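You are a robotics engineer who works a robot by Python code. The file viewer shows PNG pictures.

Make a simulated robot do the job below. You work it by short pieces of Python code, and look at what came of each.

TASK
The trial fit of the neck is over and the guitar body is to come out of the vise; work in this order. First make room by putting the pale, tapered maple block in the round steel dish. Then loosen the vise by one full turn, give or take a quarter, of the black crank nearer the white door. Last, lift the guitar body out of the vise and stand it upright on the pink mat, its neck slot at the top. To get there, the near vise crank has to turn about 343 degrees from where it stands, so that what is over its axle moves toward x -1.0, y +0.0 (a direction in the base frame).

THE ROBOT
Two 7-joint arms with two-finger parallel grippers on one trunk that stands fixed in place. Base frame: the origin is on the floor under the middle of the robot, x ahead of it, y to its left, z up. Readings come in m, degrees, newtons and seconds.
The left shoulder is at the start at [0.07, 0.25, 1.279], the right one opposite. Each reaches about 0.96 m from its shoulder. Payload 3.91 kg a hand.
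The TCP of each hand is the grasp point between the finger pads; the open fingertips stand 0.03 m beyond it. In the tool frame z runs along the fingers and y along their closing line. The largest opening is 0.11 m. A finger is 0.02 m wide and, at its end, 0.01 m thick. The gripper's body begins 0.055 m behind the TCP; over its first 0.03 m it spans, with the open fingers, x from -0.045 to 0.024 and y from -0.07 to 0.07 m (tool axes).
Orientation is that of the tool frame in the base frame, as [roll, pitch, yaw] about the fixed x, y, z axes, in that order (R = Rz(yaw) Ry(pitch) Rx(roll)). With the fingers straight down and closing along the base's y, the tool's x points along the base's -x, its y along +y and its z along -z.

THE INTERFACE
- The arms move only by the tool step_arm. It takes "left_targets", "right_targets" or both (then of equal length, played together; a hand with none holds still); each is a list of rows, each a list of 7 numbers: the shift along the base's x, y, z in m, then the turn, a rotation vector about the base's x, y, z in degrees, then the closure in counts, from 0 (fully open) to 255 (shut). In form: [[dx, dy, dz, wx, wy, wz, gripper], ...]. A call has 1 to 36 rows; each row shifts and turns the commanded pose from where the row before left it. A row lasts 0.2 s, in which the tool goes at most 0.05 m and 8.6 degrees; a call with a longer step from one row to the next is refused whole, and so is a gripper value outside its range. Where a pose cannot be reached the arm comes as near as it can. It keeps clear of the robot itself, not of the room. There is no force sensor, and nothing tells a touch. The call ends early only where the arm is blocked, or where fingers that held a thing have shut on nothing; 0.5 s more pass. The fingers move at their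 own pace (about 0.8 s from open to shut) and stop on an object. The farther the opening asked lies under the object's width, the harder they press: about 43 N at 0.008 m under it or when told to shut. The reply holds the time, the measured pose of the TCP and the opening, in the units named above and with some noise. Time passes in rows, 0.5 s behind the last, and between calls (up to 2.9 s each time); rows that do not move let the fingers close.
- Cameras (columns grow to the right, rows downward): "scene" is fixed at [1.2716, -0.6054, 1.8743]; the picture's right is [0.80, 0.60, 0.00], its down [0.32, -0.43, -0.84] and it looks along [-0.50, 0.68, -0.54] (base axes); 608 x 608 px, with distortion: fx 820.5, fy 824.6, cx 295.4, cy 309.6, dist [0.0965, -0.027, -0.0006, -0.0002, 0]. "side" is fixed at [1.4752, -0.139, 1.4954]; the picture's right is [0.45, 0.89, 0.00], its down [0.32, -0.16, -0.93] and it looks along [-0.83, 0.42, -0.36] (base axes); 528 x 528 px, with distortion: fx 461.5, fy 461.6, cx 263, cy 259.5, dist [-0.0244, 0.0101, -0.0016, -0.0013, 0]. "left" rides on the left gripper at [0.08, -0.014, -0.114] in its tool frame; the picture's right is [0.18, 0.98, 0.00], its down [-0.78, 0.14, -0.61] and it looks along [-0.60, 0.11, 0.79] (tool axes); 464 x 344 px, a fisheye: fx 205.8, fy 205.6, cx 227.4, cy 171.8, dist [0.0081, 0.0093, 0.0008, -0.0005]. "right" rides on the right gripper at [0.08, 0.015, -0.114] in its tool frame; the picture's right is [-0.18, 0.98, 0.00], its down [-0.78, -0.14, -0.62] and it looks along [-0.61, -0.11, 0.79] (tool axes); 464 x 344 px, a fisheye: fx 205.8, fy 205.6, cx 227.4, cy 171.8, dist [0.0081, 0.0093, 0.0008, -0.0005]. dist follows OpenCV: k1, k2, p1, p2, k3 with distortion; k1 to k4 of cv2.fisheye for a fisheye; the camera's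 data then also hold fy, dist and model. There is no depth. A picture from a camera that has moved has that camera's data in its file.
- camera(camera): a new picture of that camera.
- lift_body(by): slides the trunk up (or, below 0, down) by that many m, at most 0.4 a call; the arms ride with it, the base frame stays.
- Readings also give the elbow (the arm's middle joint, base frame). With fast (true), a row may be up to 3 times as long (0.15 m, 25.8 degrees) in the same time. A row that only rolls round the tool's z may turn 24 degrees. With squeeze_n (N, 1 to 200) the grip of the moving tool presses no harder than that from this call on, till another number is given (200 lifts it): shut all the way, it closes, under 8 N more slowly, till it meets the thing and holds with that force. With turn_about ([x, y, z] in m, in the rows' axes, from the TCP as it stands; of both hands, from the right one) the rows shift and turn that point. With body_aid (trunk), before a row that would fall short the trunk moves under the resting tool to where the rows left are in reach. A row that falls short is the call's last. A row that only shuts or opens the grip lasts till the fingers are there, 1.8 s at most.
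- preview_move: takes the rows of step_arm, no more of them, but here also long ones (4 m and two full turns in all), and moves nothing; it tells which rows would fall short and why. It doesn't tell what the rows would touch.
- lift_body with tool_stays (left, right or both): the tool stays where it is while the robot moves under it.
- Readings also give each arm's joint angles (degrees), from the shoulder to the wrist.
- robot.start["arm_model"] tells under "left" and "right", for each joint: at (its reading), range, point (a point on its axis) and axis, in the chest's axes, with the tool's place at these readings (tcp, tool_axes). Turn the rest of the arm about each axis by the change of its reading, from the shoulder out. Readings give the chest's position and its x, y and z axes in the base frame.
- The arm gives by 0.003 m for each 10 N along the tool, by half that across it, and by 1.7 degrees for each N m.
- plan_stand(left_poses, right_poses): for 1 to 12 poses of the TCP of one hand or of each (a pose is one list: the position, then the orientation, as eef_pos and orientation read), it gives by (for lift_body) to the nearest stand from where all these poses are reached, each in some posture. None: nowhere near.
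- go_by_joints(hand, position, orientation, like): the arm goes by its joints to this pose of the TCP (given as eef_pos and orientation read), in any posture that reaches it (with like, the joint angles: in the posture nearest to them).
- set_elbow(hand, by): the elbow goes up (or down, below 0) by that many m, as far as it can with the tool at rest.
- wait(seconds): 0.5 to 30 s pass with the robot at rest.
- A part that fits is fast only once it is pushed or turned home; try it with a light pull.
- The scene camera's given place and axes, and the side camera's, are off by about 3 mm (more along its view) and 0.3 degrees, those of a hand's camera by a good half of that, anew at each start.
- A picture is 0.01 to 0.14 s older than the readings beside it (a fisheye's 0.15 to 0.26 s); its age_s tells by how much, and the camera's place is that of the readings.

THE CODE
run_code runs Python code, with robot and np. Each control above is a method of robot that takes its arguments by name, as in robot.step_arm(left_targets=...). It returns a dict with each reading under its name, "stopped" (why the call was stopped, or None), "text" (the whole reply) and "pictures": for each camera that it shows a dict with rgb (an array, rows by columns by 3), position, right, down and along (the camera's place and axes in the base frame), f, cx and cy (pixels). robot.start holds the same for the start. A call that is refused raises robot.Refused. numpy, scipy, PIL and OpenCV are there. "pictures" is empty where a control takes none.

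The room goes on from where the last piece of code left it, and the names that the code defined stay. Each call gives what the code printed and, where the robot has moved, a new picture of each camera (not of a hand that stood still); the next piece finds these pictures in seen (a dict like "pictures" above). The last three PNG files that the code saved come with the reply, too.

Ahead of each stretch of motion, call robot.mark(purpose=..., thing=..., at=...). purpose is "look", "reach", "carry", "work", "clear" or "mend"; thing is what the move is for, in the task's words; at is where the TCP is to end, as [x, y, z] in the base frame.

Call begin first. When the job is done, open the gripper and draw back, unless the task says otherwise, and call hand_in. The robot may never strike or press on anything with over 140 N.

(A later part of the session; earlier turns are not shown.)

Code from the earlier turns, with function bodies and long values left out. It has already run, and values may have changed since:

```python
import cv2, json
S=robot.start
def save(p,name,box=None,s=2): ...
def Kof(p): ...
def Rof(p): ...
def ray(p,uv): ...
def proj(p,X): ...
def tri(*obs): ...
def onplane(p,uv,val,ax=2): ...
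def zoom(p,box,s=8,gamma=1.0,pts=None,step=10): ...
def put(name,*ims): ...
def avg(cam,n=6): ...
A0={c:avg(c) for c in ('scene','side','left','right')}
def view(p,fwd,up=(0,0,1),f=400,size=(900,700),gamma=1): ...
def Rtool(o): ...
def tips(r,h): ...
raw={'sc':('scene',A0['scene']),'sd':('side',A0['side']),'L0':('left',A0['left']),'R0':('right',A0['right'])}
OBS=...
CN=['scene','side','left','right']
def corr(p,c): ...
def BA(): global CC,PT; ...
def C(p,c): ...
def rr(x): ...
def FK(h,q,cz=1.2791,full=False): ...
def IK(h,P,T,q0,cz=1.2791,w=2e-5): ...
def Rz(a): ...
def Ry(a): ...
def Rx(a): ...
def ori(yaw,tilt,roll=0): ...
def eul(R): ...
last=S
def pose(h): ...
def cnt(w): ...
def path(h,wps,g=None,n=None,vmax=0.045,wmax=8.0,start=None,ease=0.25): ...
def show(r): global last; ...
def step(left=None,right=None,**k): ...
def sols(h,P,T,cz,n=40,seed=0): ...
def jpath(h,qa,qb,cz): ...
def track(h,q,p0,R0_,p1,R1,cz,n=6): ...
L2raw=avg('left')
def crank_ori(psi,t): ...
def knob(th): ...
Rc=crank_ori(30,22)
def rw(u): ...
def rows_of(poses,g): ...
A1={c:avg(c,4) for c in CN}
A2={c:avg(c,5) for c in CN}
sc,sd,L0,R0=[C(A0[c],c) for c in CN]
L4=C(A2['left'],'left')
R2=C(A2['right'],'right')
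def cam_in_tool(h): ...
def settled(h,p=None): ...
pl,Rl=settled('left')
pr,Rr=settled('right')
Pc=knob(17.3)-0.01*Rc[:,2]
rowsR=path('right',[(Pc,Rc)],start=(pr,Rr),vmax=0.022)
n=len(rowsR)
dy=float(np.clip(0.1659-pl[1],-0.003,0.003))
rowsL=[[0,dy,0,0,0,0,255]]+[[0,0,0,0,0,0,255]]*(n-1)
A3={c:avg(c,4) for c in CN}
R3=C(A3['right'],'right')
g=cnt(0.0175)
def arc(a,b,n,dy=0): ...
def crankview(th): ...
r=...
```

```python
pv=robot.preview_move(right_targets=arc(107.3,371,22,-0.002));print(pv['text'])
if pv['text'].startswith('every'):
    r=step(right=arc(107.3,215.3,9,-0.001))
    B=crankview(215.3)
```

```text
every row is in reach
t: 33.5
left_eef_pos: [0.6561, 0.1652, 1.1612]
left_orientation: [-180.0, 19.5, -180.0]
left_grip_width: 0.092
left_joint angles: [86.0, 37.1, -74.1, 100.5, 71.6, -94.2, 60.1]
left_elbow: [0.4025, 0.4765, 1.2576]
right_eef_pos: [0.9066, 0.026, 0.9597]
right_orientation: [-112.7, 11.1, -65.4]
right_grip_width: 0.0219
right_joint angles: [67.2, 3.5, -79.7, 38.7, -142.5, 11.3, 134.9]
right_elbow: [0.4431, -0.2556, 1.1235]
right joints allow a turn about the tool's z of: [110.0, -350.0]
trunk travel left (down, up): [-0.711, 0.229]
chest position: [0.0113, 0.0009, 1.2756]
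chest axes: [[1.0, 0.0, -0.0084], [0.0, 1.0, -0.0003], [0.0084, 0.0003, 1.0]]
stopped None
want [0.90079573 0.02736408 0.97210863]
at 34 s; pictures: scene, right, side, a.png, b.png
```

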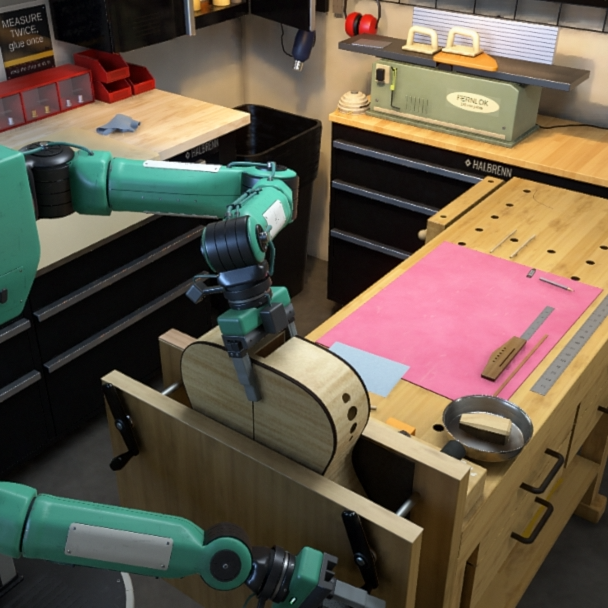

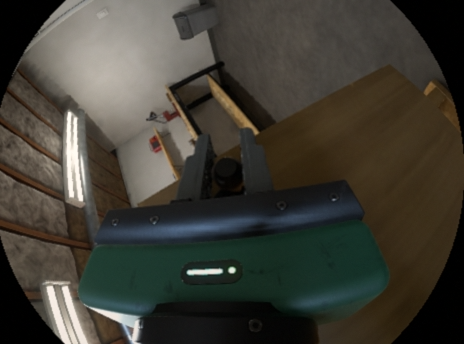

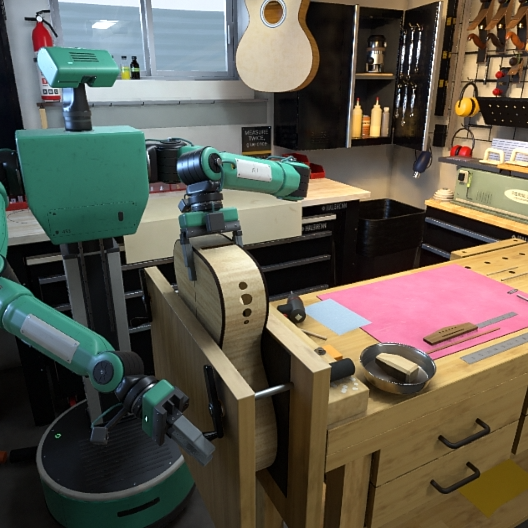

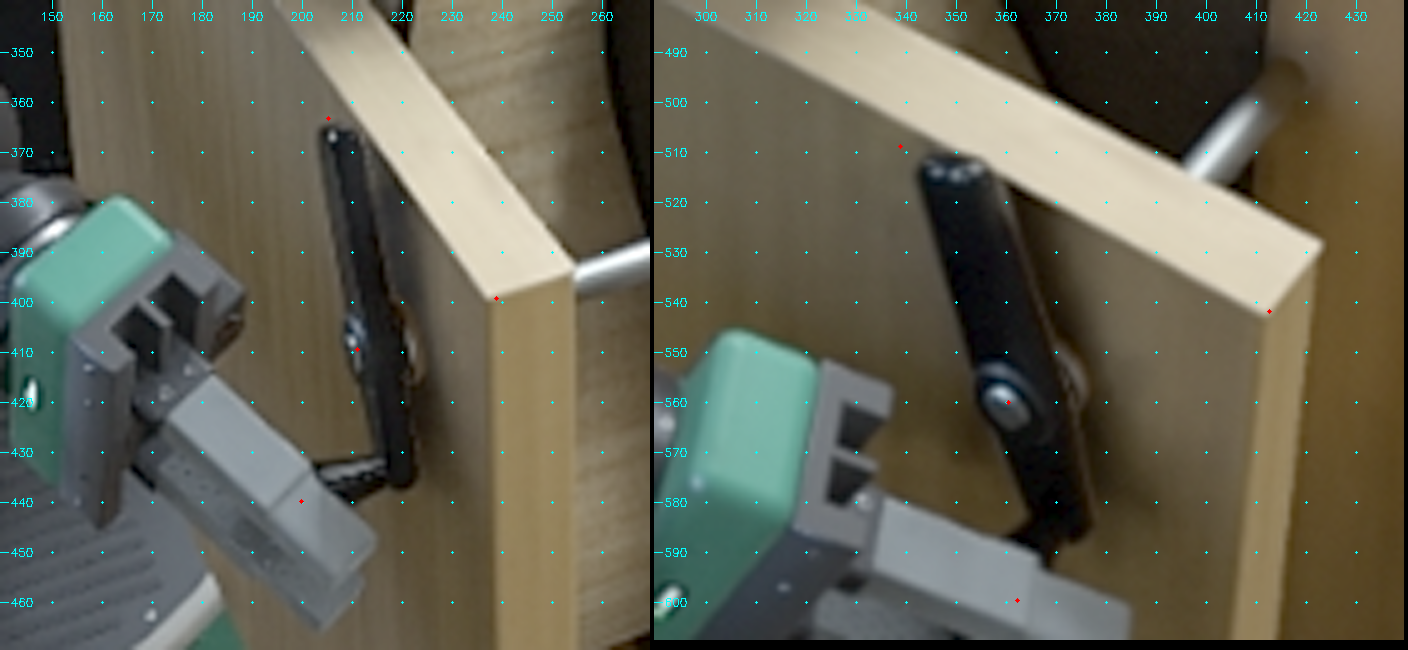

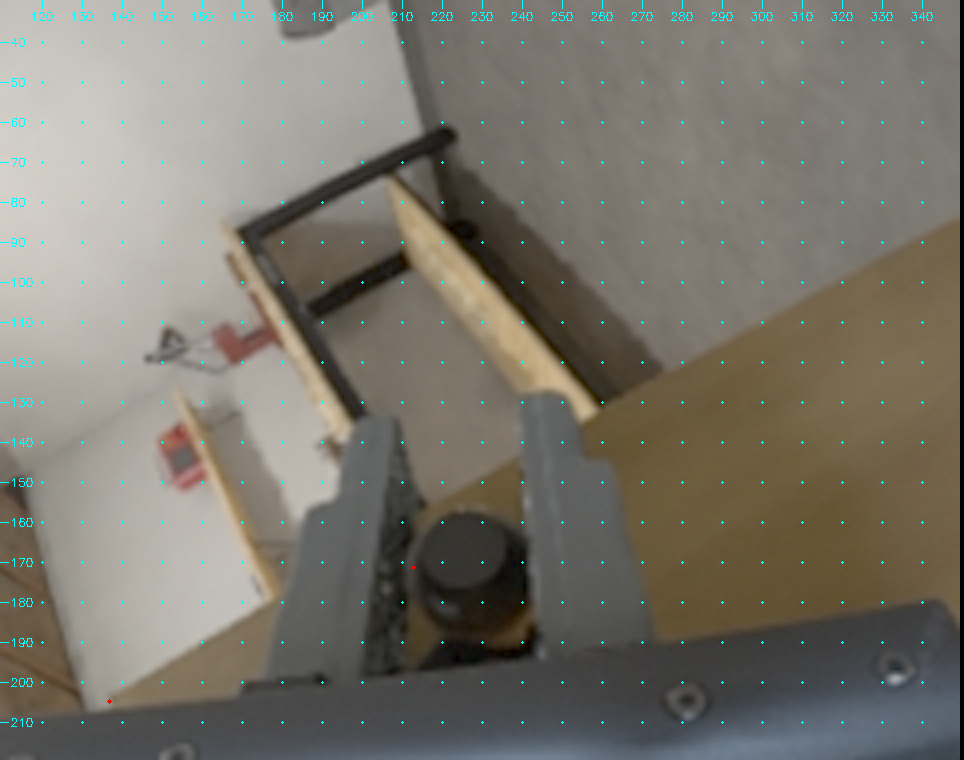

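```python
g=cnt(0.0212)
rows=arc(215.3,295.3,7,0.0)
for w in rows: w[0]+=0.003/7; w[2]-=0.0014/7
pv=robot.preview_move(right_targets=rows);print(pv['text'])
if pv['text'].startswith('every'):
    r=step(right=rows)
    B=crankview(295.3)
```

```text
every row is in reach
t: 35.6
left_eef_pos: [0.6544, 0.1655, 1.1622]
left_orientation: [-180.0, 19.7, 180.0]
left_grip_width: 0.092
left_joint angles: [85.8, 37.1, -74.2, 100.3, 71.4, -93.9, 59.9]
left_elbow: [0.4, 0.476, 1.2573]
right_eef_pos: [0.9227, 0.0282, 1.019]
right_orientation: [-112.5, 11.6, -64.7]
right_grip_width: 0.0231
right_joint angles: [75.3, 3.0, -89.8, 37.3, -125.1, 10.8, 130.4]
right_elbow: [0.4562, -0.2505, 1.1742]
right joints allow a turn about the tool's z of: [110.0, -360.0]
trunk travel left (down, up): [-0.711, 0.229]
chest position: [0.0061, 0.0001, 1.2757]
chest axes: [[1.0, 0.0001, -0.0057], [-0.0001, 1.0, 0.0001], [0.0057, -0.0001, 1.0]]
stopped None
want [0.91368161 0.02736408 1.0212267 ]
at 36 s; pictures: scene, right, side, a.png, b.png
```

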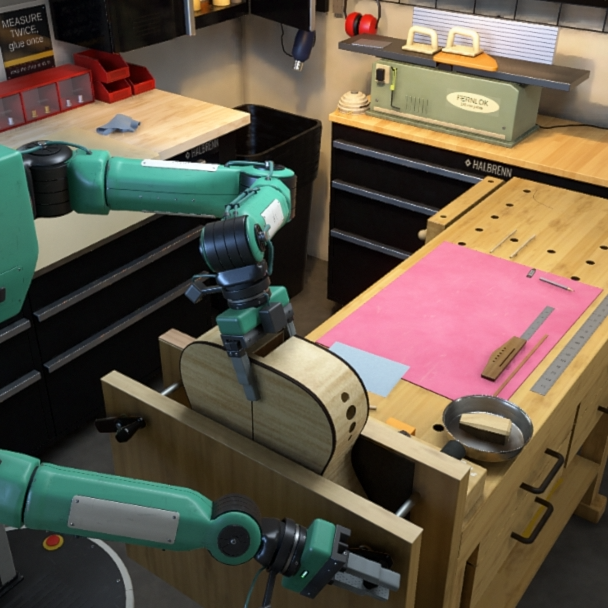

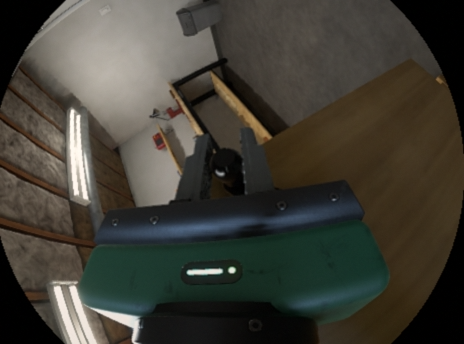

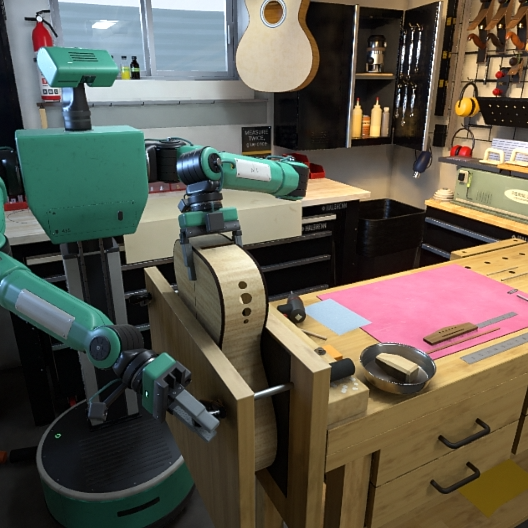

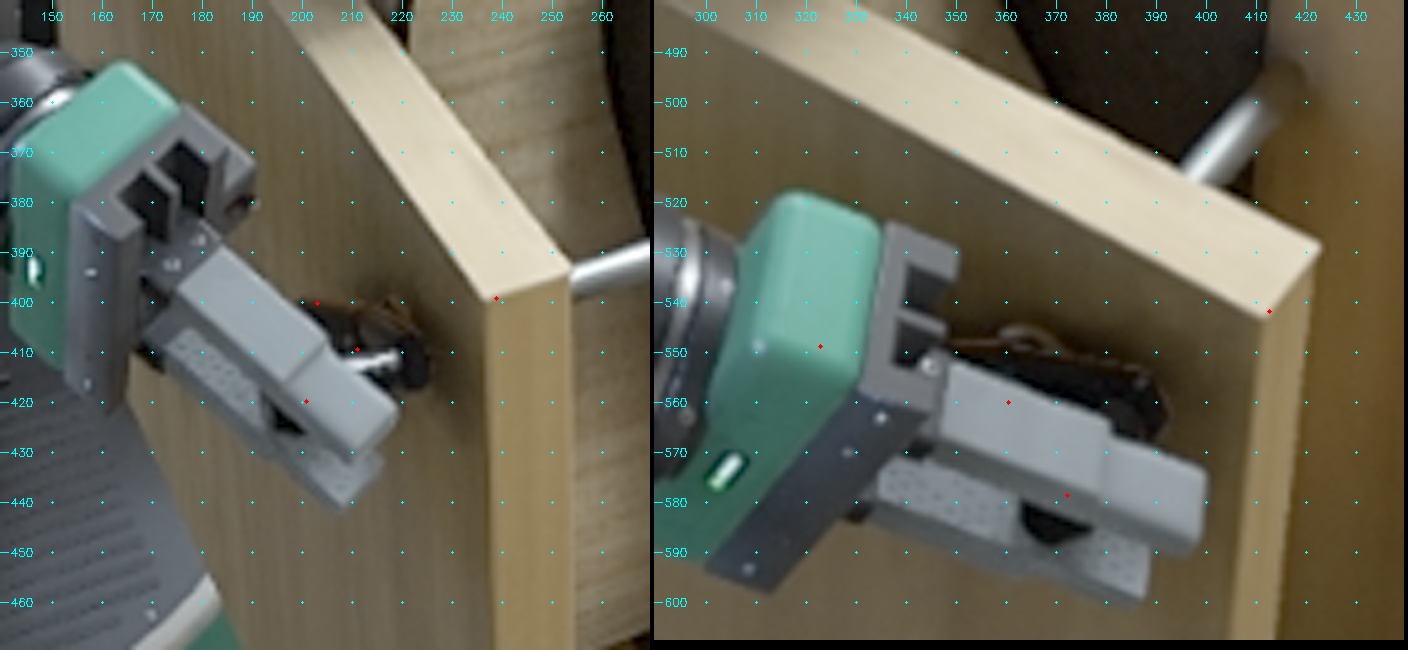

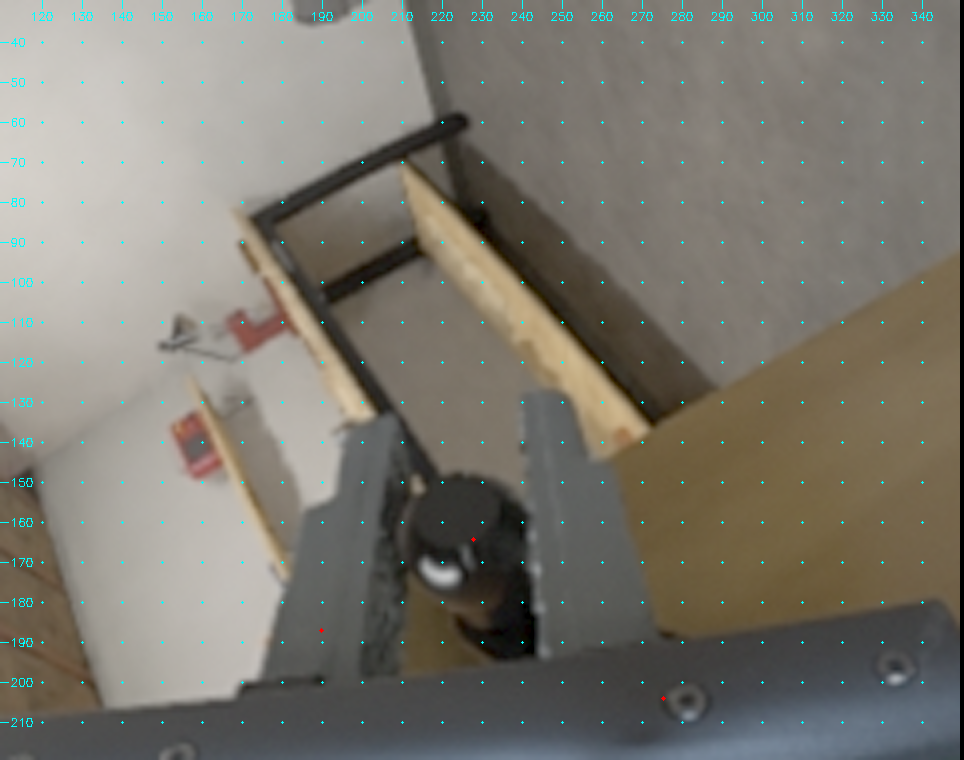

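```python
rows=arc(295.3,366,7,-0.002)
for w in rows: w[0]-=0.0086/7; w[2]+=0.004/7
r=step(right=rows)
B=crankview(366)
put('c.png',zoom(B['scene'],(75,360,175,475),6,0.55))
```

```text
t: 37.4
left_eef_pos: [0.6545, 0.1655, 1.1622]
left_orientation: [-180.0, 19.6, 180.0]
left_grip_width: 0.092
left_joint angles: [85.9, 37.1, -74.1, 100.4, 71.5, -94.0, 60.0]
left_elbow: [0.4, 0.476, 1.2573]
right_eef_pos: [0.8716, 0.0257, 1.0424]
right_orientation: [-112.8, 11.5, -65.1]
right_grip_width: 0.0231
right_joint angles: [70.4, 12.3, -77.9, 60.1, -149.7, 25.0, 145.3]
right_elbow: [0.446, -0.3184, 1.1459]
right joints allow a turn about the tool's z of: [90.0, -360.0]
trunk travel left (down, up): [-0.711, 0.229]
chest position: [0.0081, -0.0005, 1.2741]
chest axes: [[1.0, -0.0001, -0.0064], [0.0001, 1.0, -0.0001], [0.0064, 0.0001, 1.0]]
stopped None
want [0.87384148 0.02736408 1.04362968]
at 37 s; pictures: scene, right, side, a.png, b.png, c.png
```

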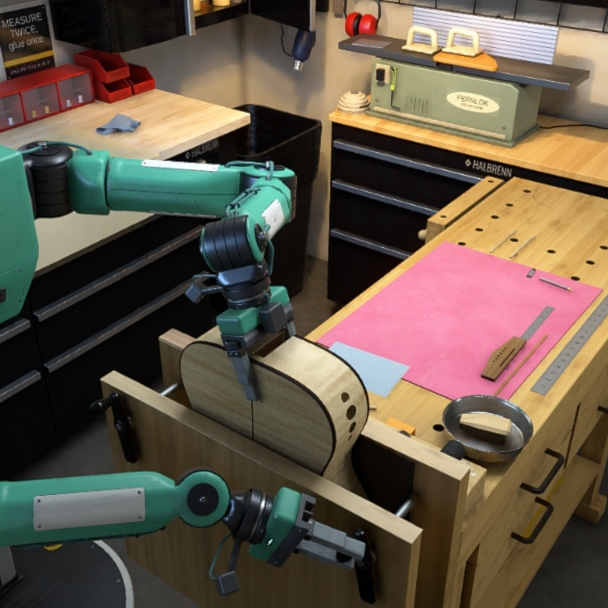

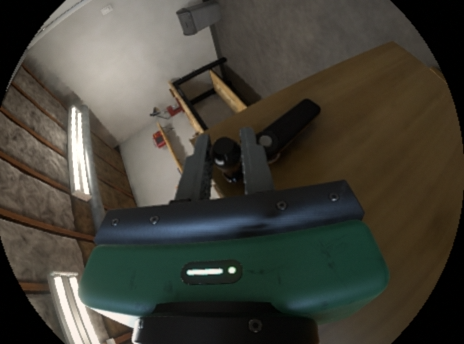

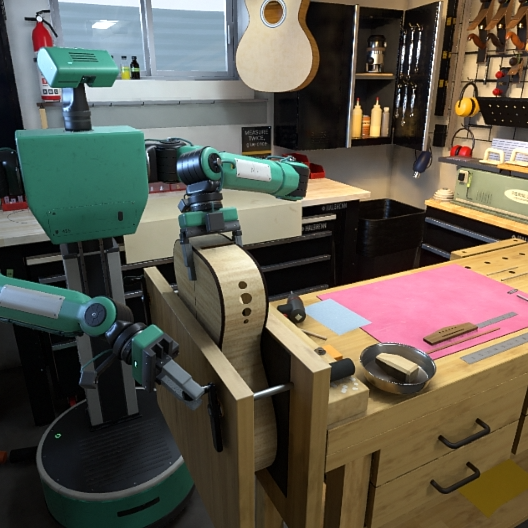

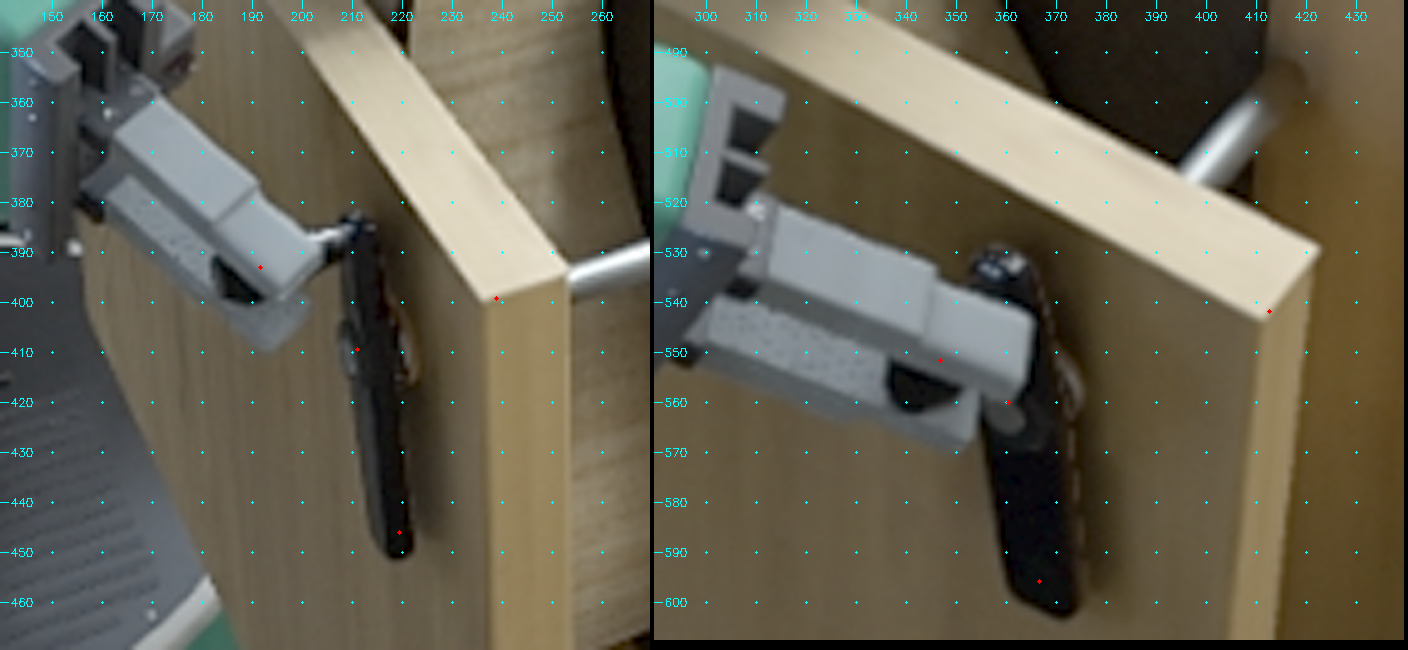

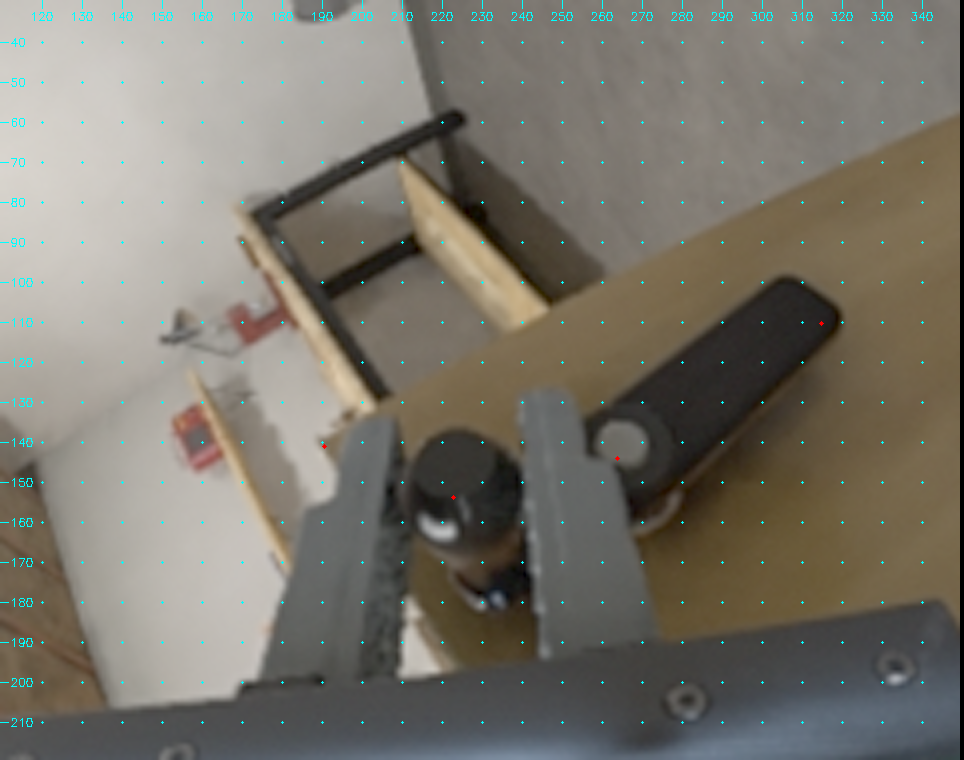

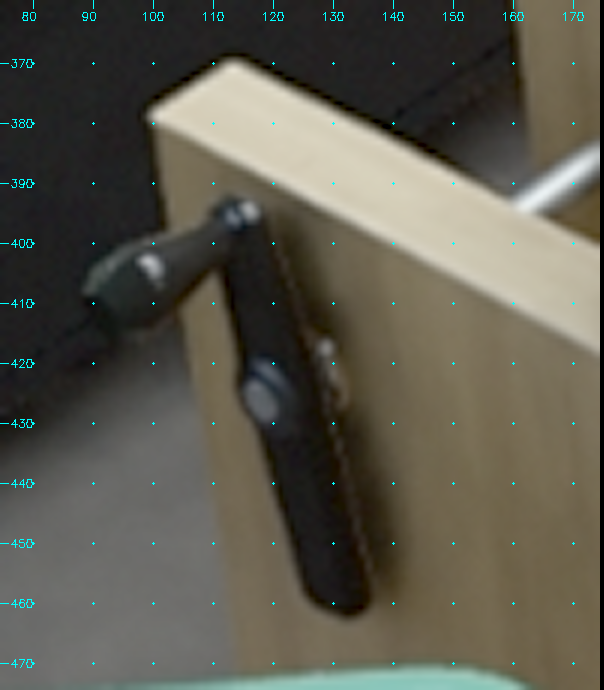

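```python
pr,Rr=pose('right');back=np.array([.72,-.11,1.10])
robot.mark(purpose='clear',thing='black crank nearer the white door',at=back.tolist())
g=cnt(0.06)
rows=[[0,0,0,0,0,0,g]]+path('right',[(pr-0.06*Rc[:,2],Rr),(back,Rr)],g=g,vmax=0.04)
for w in rows[4:]: w[6]=0
r=step(right=rows)
B0={c:C(avg(c,4),c) for c in('scene','side','left')};pl0,Rl0=pose('left')
robot.mark(purpose='carry',thing='guitar body',at=[0.64,0.80,1.39])
r=step(left=[[0,-0.0008,0.008,0,0,0,255],[0,0,0.017,0,0,0,255],[0,0,0.022,0,0,0,255],[0,0,0.013,0,0,0,255]])
B1={c:C(avg(c,4),c) for c in('scene','side','left')}
d=pose('left')[0]-pl0;print(d)
hp=np.array([PT[k] for k in('hole1','hole2','hole3','slot_a','slot_b')])
put('a.png',zoom(B0['side'],(160,190,290,370),5,0.7,hp),zoom(B1['side'],(160,190,290,370),5,0.7,hp+d))
put('b.png',zoom(B1['scene'],(320,490,440,608),6,0.55),zoom(B1['side'],(170,365,300,470),6,0.55))
```

```text
t: 40.0
left_eef_pos: [0.6541, 0.1655, 1.1622]
left_orientation: [-180.0, 19.7, 180.0]
left_grip_width: 0.092
left_joint angles: [85.7, 37.1, -74.2, 100.1, 71.3, -93.7, 59.8]
left_elbow: [0.4, 0.476, 1.2573]
right_eef_pos: [0.7184, -0.1117, 1.1035]
right_orientation: [-112.4, 11.5, -64.8]
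right_grip_width: 0.1099
right_joint angles: [59.4, 40.5, -64.5, 104.6, -151.3, 41.1, 145.5]
right_elbow: [0.3427, -0.4949, 1.1219]
right joints allow a turn about the tool's z of: [90.0, -350.0]
trunk travel left (down, up): [-0.711, 0.229]
chest position: [0.0055, -0.001, 1.2768]
chest axes: [[1.0, -0.0001, -0.0044], [0.0001, 1.0, 0.0003], [0.0044, -0.0003, 1.0]]
stopped None
t: 41.3
left_eef_pos: [0.6551, 0.1639, 1.2222]
left_orientation: [179.8, 20.3, 179.9]
left_grip_width: 0.092
left_joint angles: [90.3, 35.4, -71.3, 98.2, 74.4, -98.7, 58.8]
left_elbow: [0.4056, 0.4668, 1.285]
right_eef_pos: [0.7198, -0.1104, 1.1044]
right_orientation: [-112.4, 11.5, -64.8]
right_grip_width: 0.1099
right_joint angles: [59.4, 40.5, -64.4, 104.7, -151.3, 41.2, 145.5]
right_elbow: [0.3427, -0.4949, 1.1219]
left joints allow a turn about the tool's z of: [230.0, -120.0]
trunk travel left (down, up): [-0.711, 0.229]
chest position: [0.0072, -0.0, 1.2751]
chest axes: [[1.0, 0.0001, -0.0053], [-0.0001, 1.0, -0.0002], [0.0053, 0.0002, 1.0]]
stopped None
[ 0.001  -0.0016  0.06  ]
at 41 s; pictures: scene, right, left, side, a.png, b.png
```

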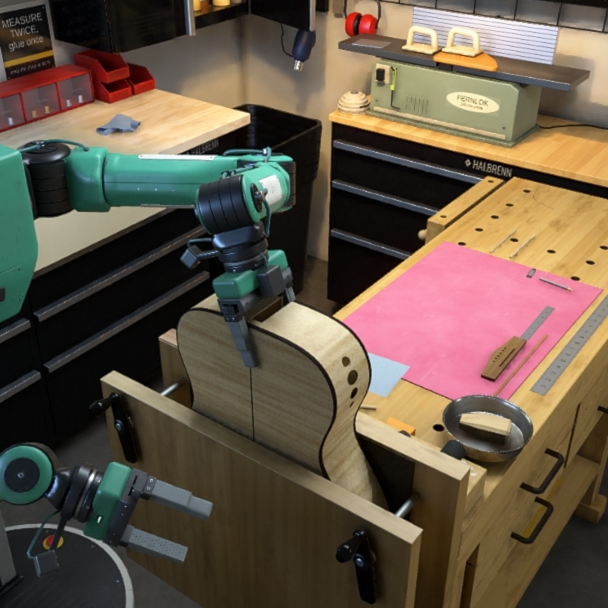

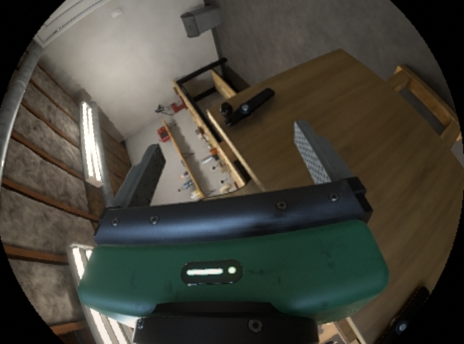

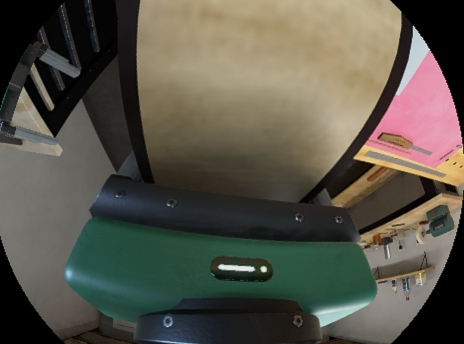

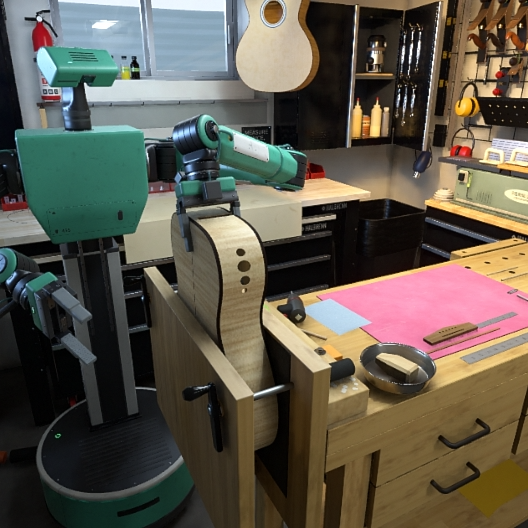

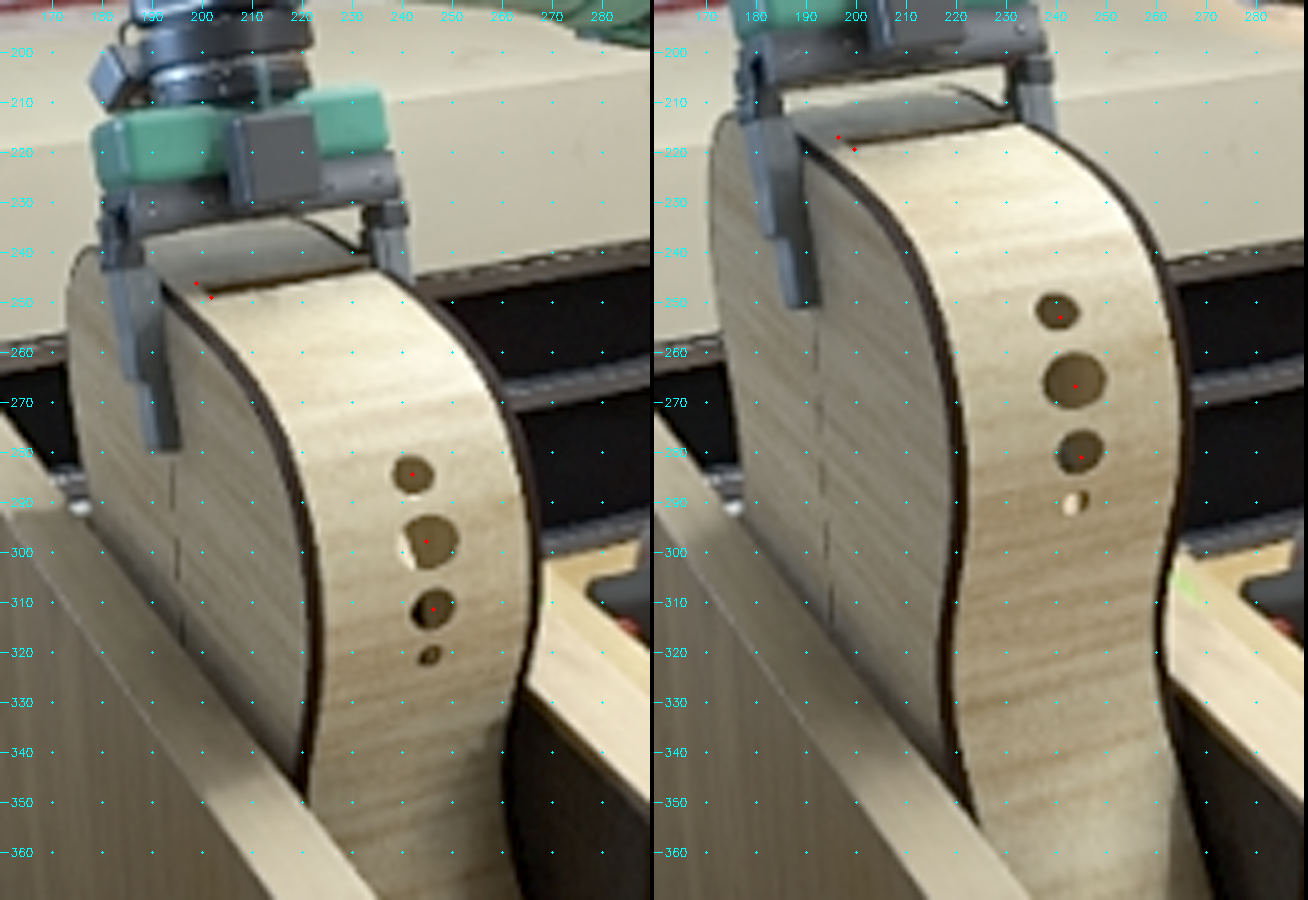

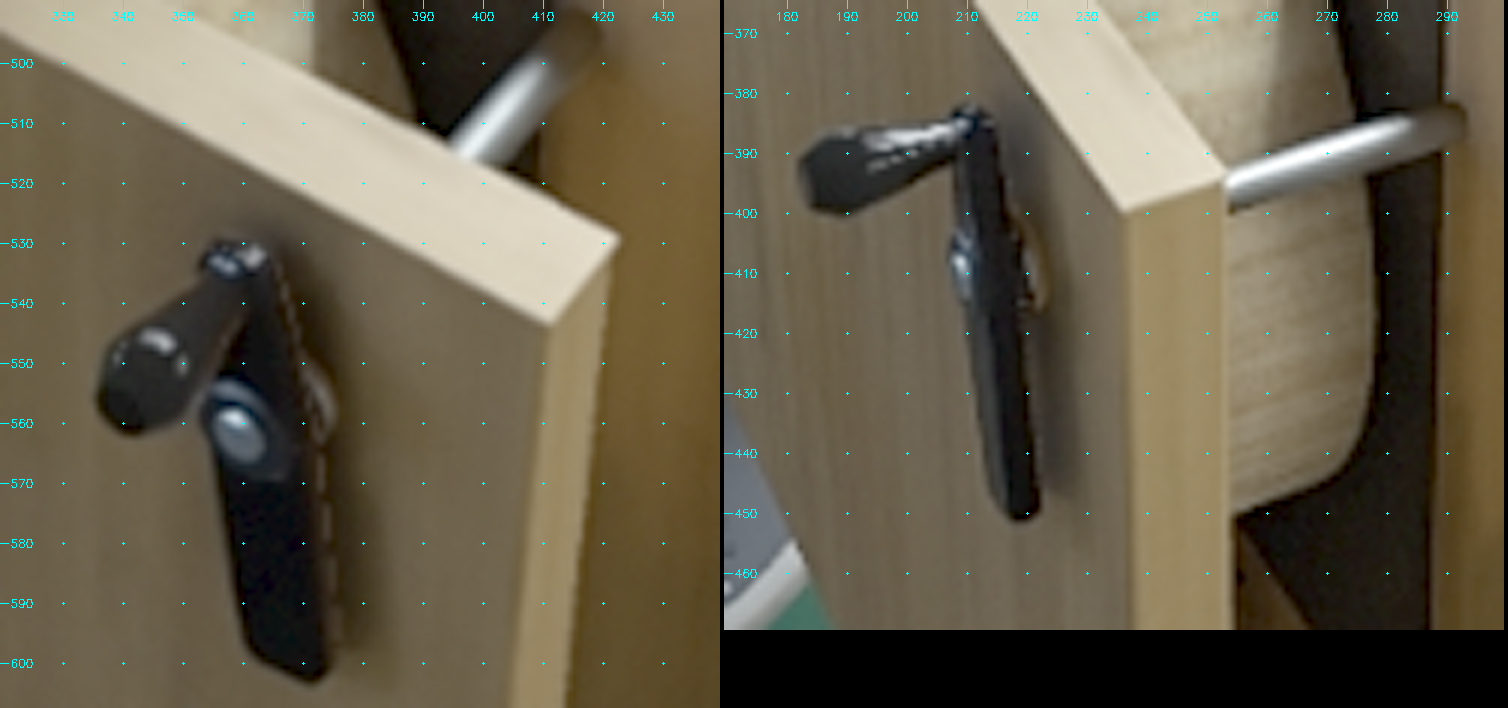

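```python
show(robot.lift_body(by=0.222))
p,R=pose('left')
top=np.array([p[0],p[1],1.585])
rows=path('left',[(top,R)],vmax=0.035)
Pm=np.array([.64,.80,1.39])
nxt=path('left',[([.655,.36,1.585],ori(0,20)),([.645,.72,1.52],ori(0,20)),(Pm+[0,0,.05],ori(0,20)),(Pm,ori(0,20))],start=(top,R))
pv=robot.preview_move(left_targets=rows+nxt);print(len(rows),len(nxt),pv['text'])
if not last['stopped'] and robot.preview_move(left_targets=rows)['text'].startswith('every'):
    r=step(left=rows)
B2={c:C(avg(c,5),c) for c in('scene','side','left','right')}
d=pose('left')[0]-pl0;print(d)
put('a.png',zoom(B2['side'],(130,0,340,360),3,0.7,hp+d,step=20),zoom(B2['scene'],(120,0,440,520),2,0.7,hp+d,step=20))
```

```text
t: 44.5
left_eef_pos: [0.6568, 0.1619, 1.4418]
left_orientation: [-180.0, 20.0, 179.9]
left_grip_width: 0.0919
left_joint angles: [90.6, 35.6, -71.9, 98.2, 75.0, -98.3, 58.9]
left_elbow: [0.4042, 0.4655, 1.5057]
right_eef_pos: [0.7202, -0.1103, 1.3247]
right_orientation: [-112.5, 11.5, -64.8]
right_grip_width: 0.1099
right_joint angles: [59.4, 40.6, -64.6, 104.7, -151.5, 41.1, 145.8]
right_elbow: [0.3466, -0.4966, 1.3447]
trunk travel left (down, up): [-0.933, 0.007]
chest position: [0.0082, -0.0001, 1.499]
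chest axes: [[1.0, 0.0, -0.0056], [0.0, 1.0, -0.0002], [0.0056, 0.0002, 1.0]]
stopped None
5 21 every row is in reach
t: 46.7
left_eef_pos: [0.6517, 0.1637, 1.5897]
left_orientation: [179.9, 20.0, 179.9]
left_grip_width: 0.092
left_joint angles: [107.8, 32.1, -74.5, 88.0, 87.3, -104.1, 55.1]
left_elbow: [0.4009, 0.4427, 1.6099]
right_eef_pos: [0.7209, -0.1123, 1.3257]
right_orientation: [-112.4, 11.5, -64.8]
right_grip_width: 0.1099
right_joint angles: [59.4, 40.6, -64.6, 104.8, -151.5, 41.2, 145.8]
right_elbow: [0.347, -0.4974, 1.3452]
left joints allow a turn about the tool's z of: [220.0, -120.0]
trunk travel left (down, up): [-0.933, 0.007]
chest position: [0.008, -0.0003, 1.4988]
chest axes: [[1.0, 0.0, -0.0054], [0.0, 1.0, -0.0001], [0.0054, 0.0001, 1.0]]
stopped None
[-0.0024 -0.0018  0.4275]
at 47 s; pictures: scene, right, left, side, a.png
```

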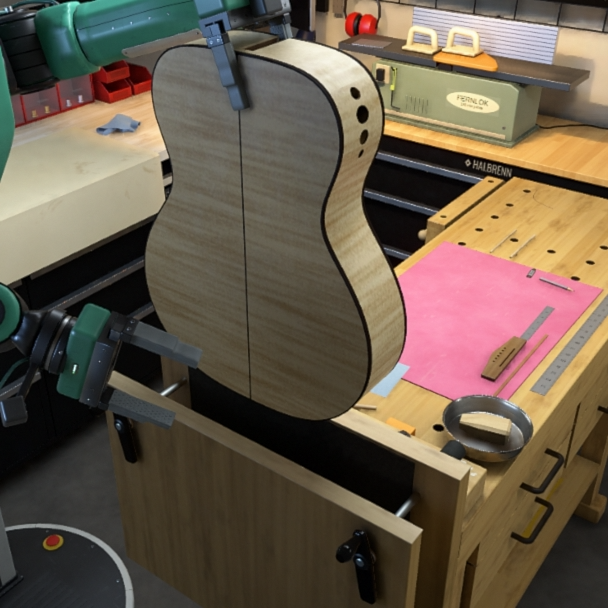

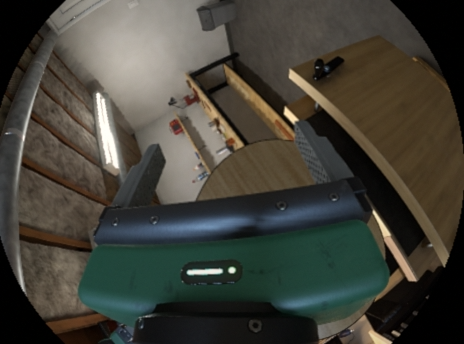

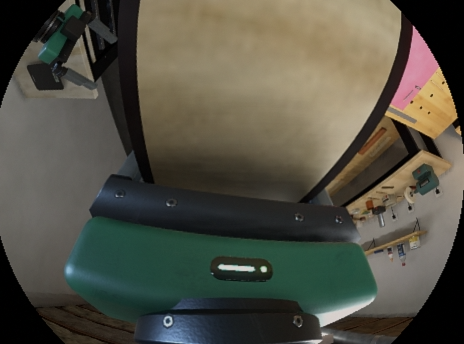

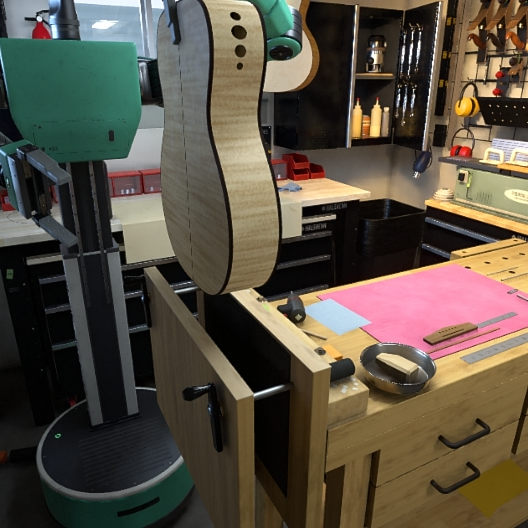

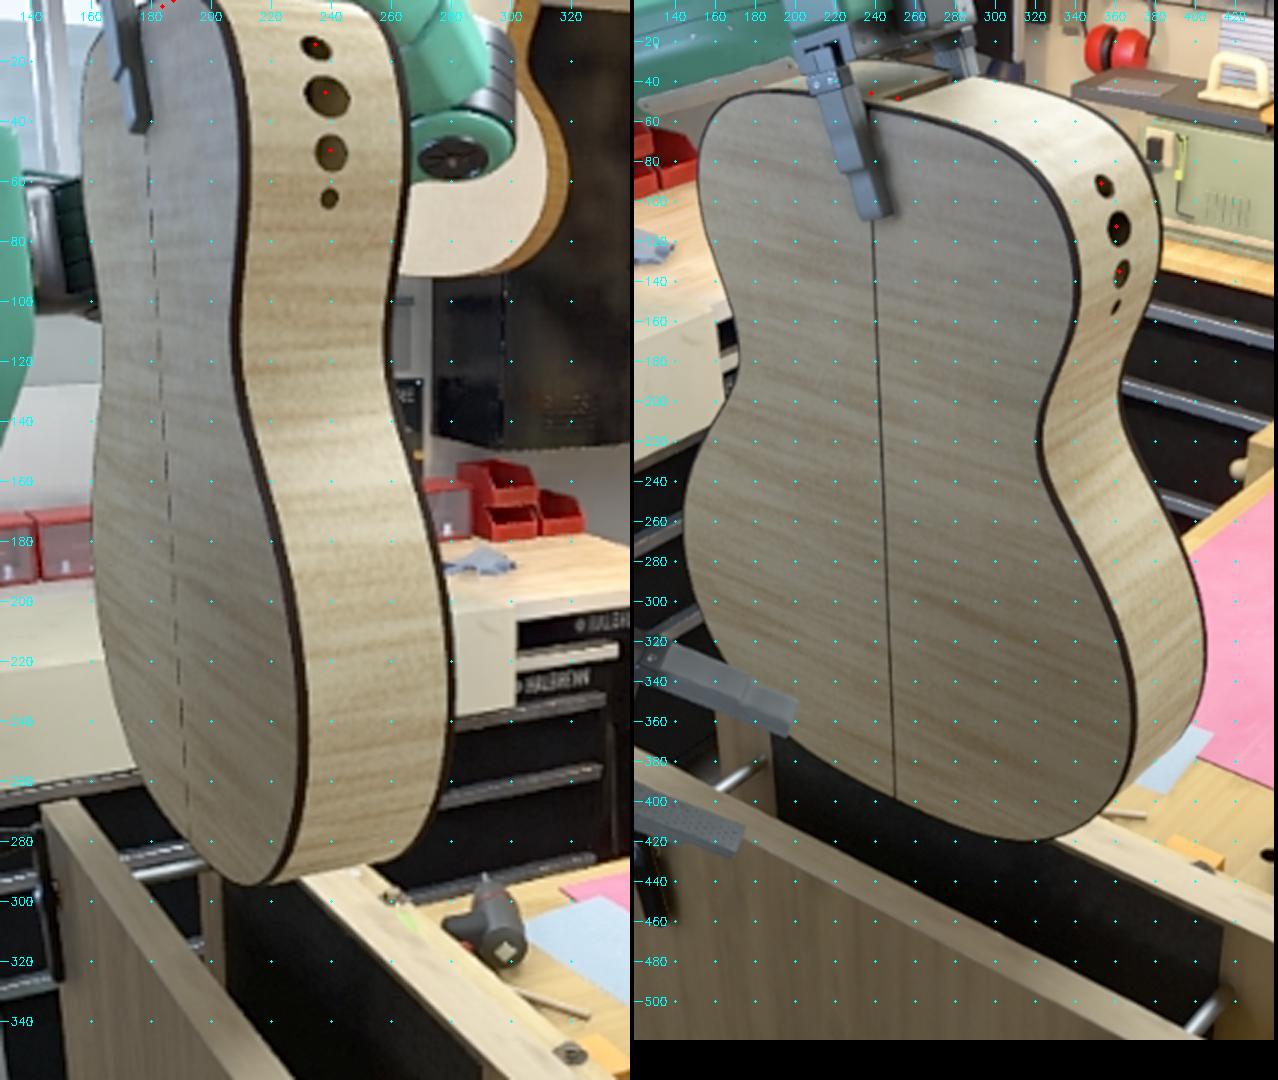

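```python
def ortho(p,y,xr,zr,s=2000,gamma=0.7):
    xs=np.arange(xr[0],xr[1],1/s);zs=np.arange(zr[1],zr[0],-1/s);X,Z=np.meshgrid(xs,zs)
    uv=proj(p,np.c_[X.ravel(),np.full(X.size,y),Z.ravel()]).reshape(*X.shape,2).astype(np.float32)
    im=cv2.remap(p['rgb'],uv[...,0],uv[...,1],cv2.INTER_CUBIC);im=((im/255.)**gamma*255).astype(np.uint8).copy()
    for z in np.arange(np.ceil(zr[0]*50)/50,zr[1],0.02):
        v=int((zr[1]-z)*s);cv2.putText(im,'%.2f'%z,(2,v+4),0,0.4,(0,255,255),1)
        for x in np.arange(np.ceil(xr[0]*50)/50,xr[1],0.02): cv2.circle(im,(int((x-xr[0])*s),v),1,(0,255,255),-1)
    for x in np.arange(np.ceil(xr[0]*25)/25,xr[1],0.04): cv2.putText(im,'%.2f'%x,(int((x-xr[0])*s)-14,12),0,0.4,(0,255,255),1)
    return im
print(tri((B2['scene'],(250,398.7)),(B2['side'],(192.5,281.5))),tri((B2['scene'],(239,110)),(B2['side'],(178,46))))
put('a.png',ortho(B2['scene'],0.118,(.42,.88),(1.06,1.32),2500))
put('b.png',zoom(B2['scene'],(210,360,300,430),8,0.7),zoom(B2['side'],(165,240,240,305),9,0.7))
```

```text
(array([0.6537, 0.1169, 1.1265]), [[-0.2, 0.5], [0.2, -0.3]]) (array([0.6537, 0.1171, 1.5544]), [[-0.4, 0.7], [0.3, -0.5]])
at 47 s; pictures: a.png, b.png
```

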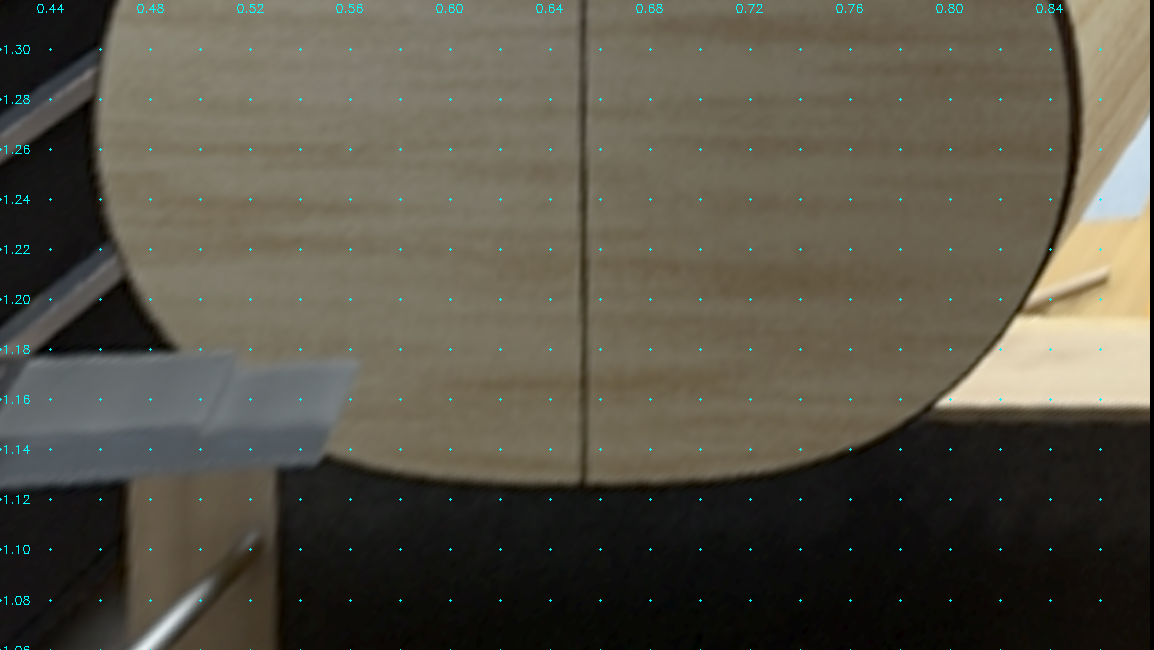

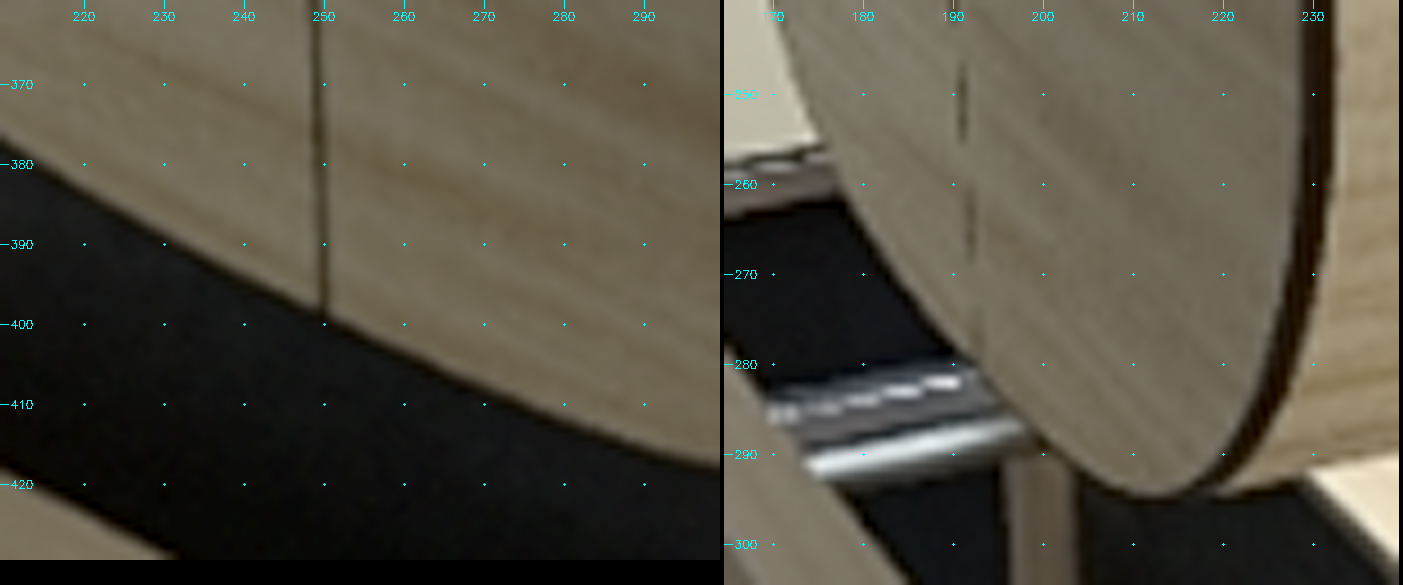

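```python
print('bridge',[onplane(sc,uv,0.94) for uv in[(513.5,335.5),(526,340),(492,352),(481,374)]],'ruler',onplane(sc,(546.5,305.5),0.933))
Pm=np.array([.648,.785,1.3955]);Rm=ori(0,20)
robot.mark(purpose='carry',thing='guitar body',at=Pm.tolist())
rows=path('left',[([.651,.37,1.587],Rm),([.649,.68,1.50],Rm),(Pm+[0,0,.025],Rm)],vmax=0.036,ease=0.35)
pv=robot.preview_move(left_targets=rows+[[0,0,-.03,0,0,0,255]]);print(len(rows),pv['text'])
if pv['text'].startswith('every'):
    r=step(left=rows)
    B3={c:C(avg(c,5),c) for c in('scene','side','left')}
    p3,R3_=pose('left');d=p3-pl0
    bot=p3+[0.002,-0.0468,-0.464]
    put('a.png',zoom(B3['scene'],(370,240,540,350),8,0.7,[bot,[bot[0],bot[1],0.9315]]))
    put('b.png',zoom(B3['side'],(380,40,528,330),3,0.7,np.vstack([hp+d,bot]),step=20),zoom(B3['side'],(390,240,510,320),8,0.7,[bot,[bot[0],bot[1],0.9315]]))
    put('c.png',ortho(B3['scene'],bot[1],(.42,.88),(.9,1.48),1500))
```

```text
bridge [array([0.7976, 0.7757, 0.94  ]), array([0.8241, 0.7753, 0.94  ]), array([0.788 , 0.6965, 0.94  ]), array([0.8027, 0.6174, 0.94  ])] ruler [0.8024 0.9359 0.933 ]
25 every row is in reach
t: 52.9
left_eef_pos: [0.6499, 0.7835, 1.4173]
left_orientation: [-179.7, 20.0, -179.8]
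left_grip_width: 0.092
left_joint angles: [93.7, 63.4, -72.7, 37.9, 83.6, -85.8, -26.1]
left_elbow: [0.2704, 0.5983, 1.517]
right_eef_pos: [0.7195, -0.1083, 1.3251]
right_orientation: [-112.5, 11.4, -64.8]
right_grip_width: 0.1099
right_joint angles: [59.4, 40.8, -64.6, 104.7, -151.3, 41.0, 145.7]
right_elbow: [0.347, -0.4963, 1.3439]
left joints allow a turn about the tool's z of: [140.0, -200.0]
trunk travel left (down, up): [-0.933, 0.007]
chest position: [0.007, 0.0042, 1.4984]
chest axes: [[1.0, 0.0, -0.0051], [0.0, 1.0, -0.0027], [0.0051, 0.0027, 1.0]]
stopped None
at 53 s; pictures: scene, left, side, a.png, b.png, c.png
```

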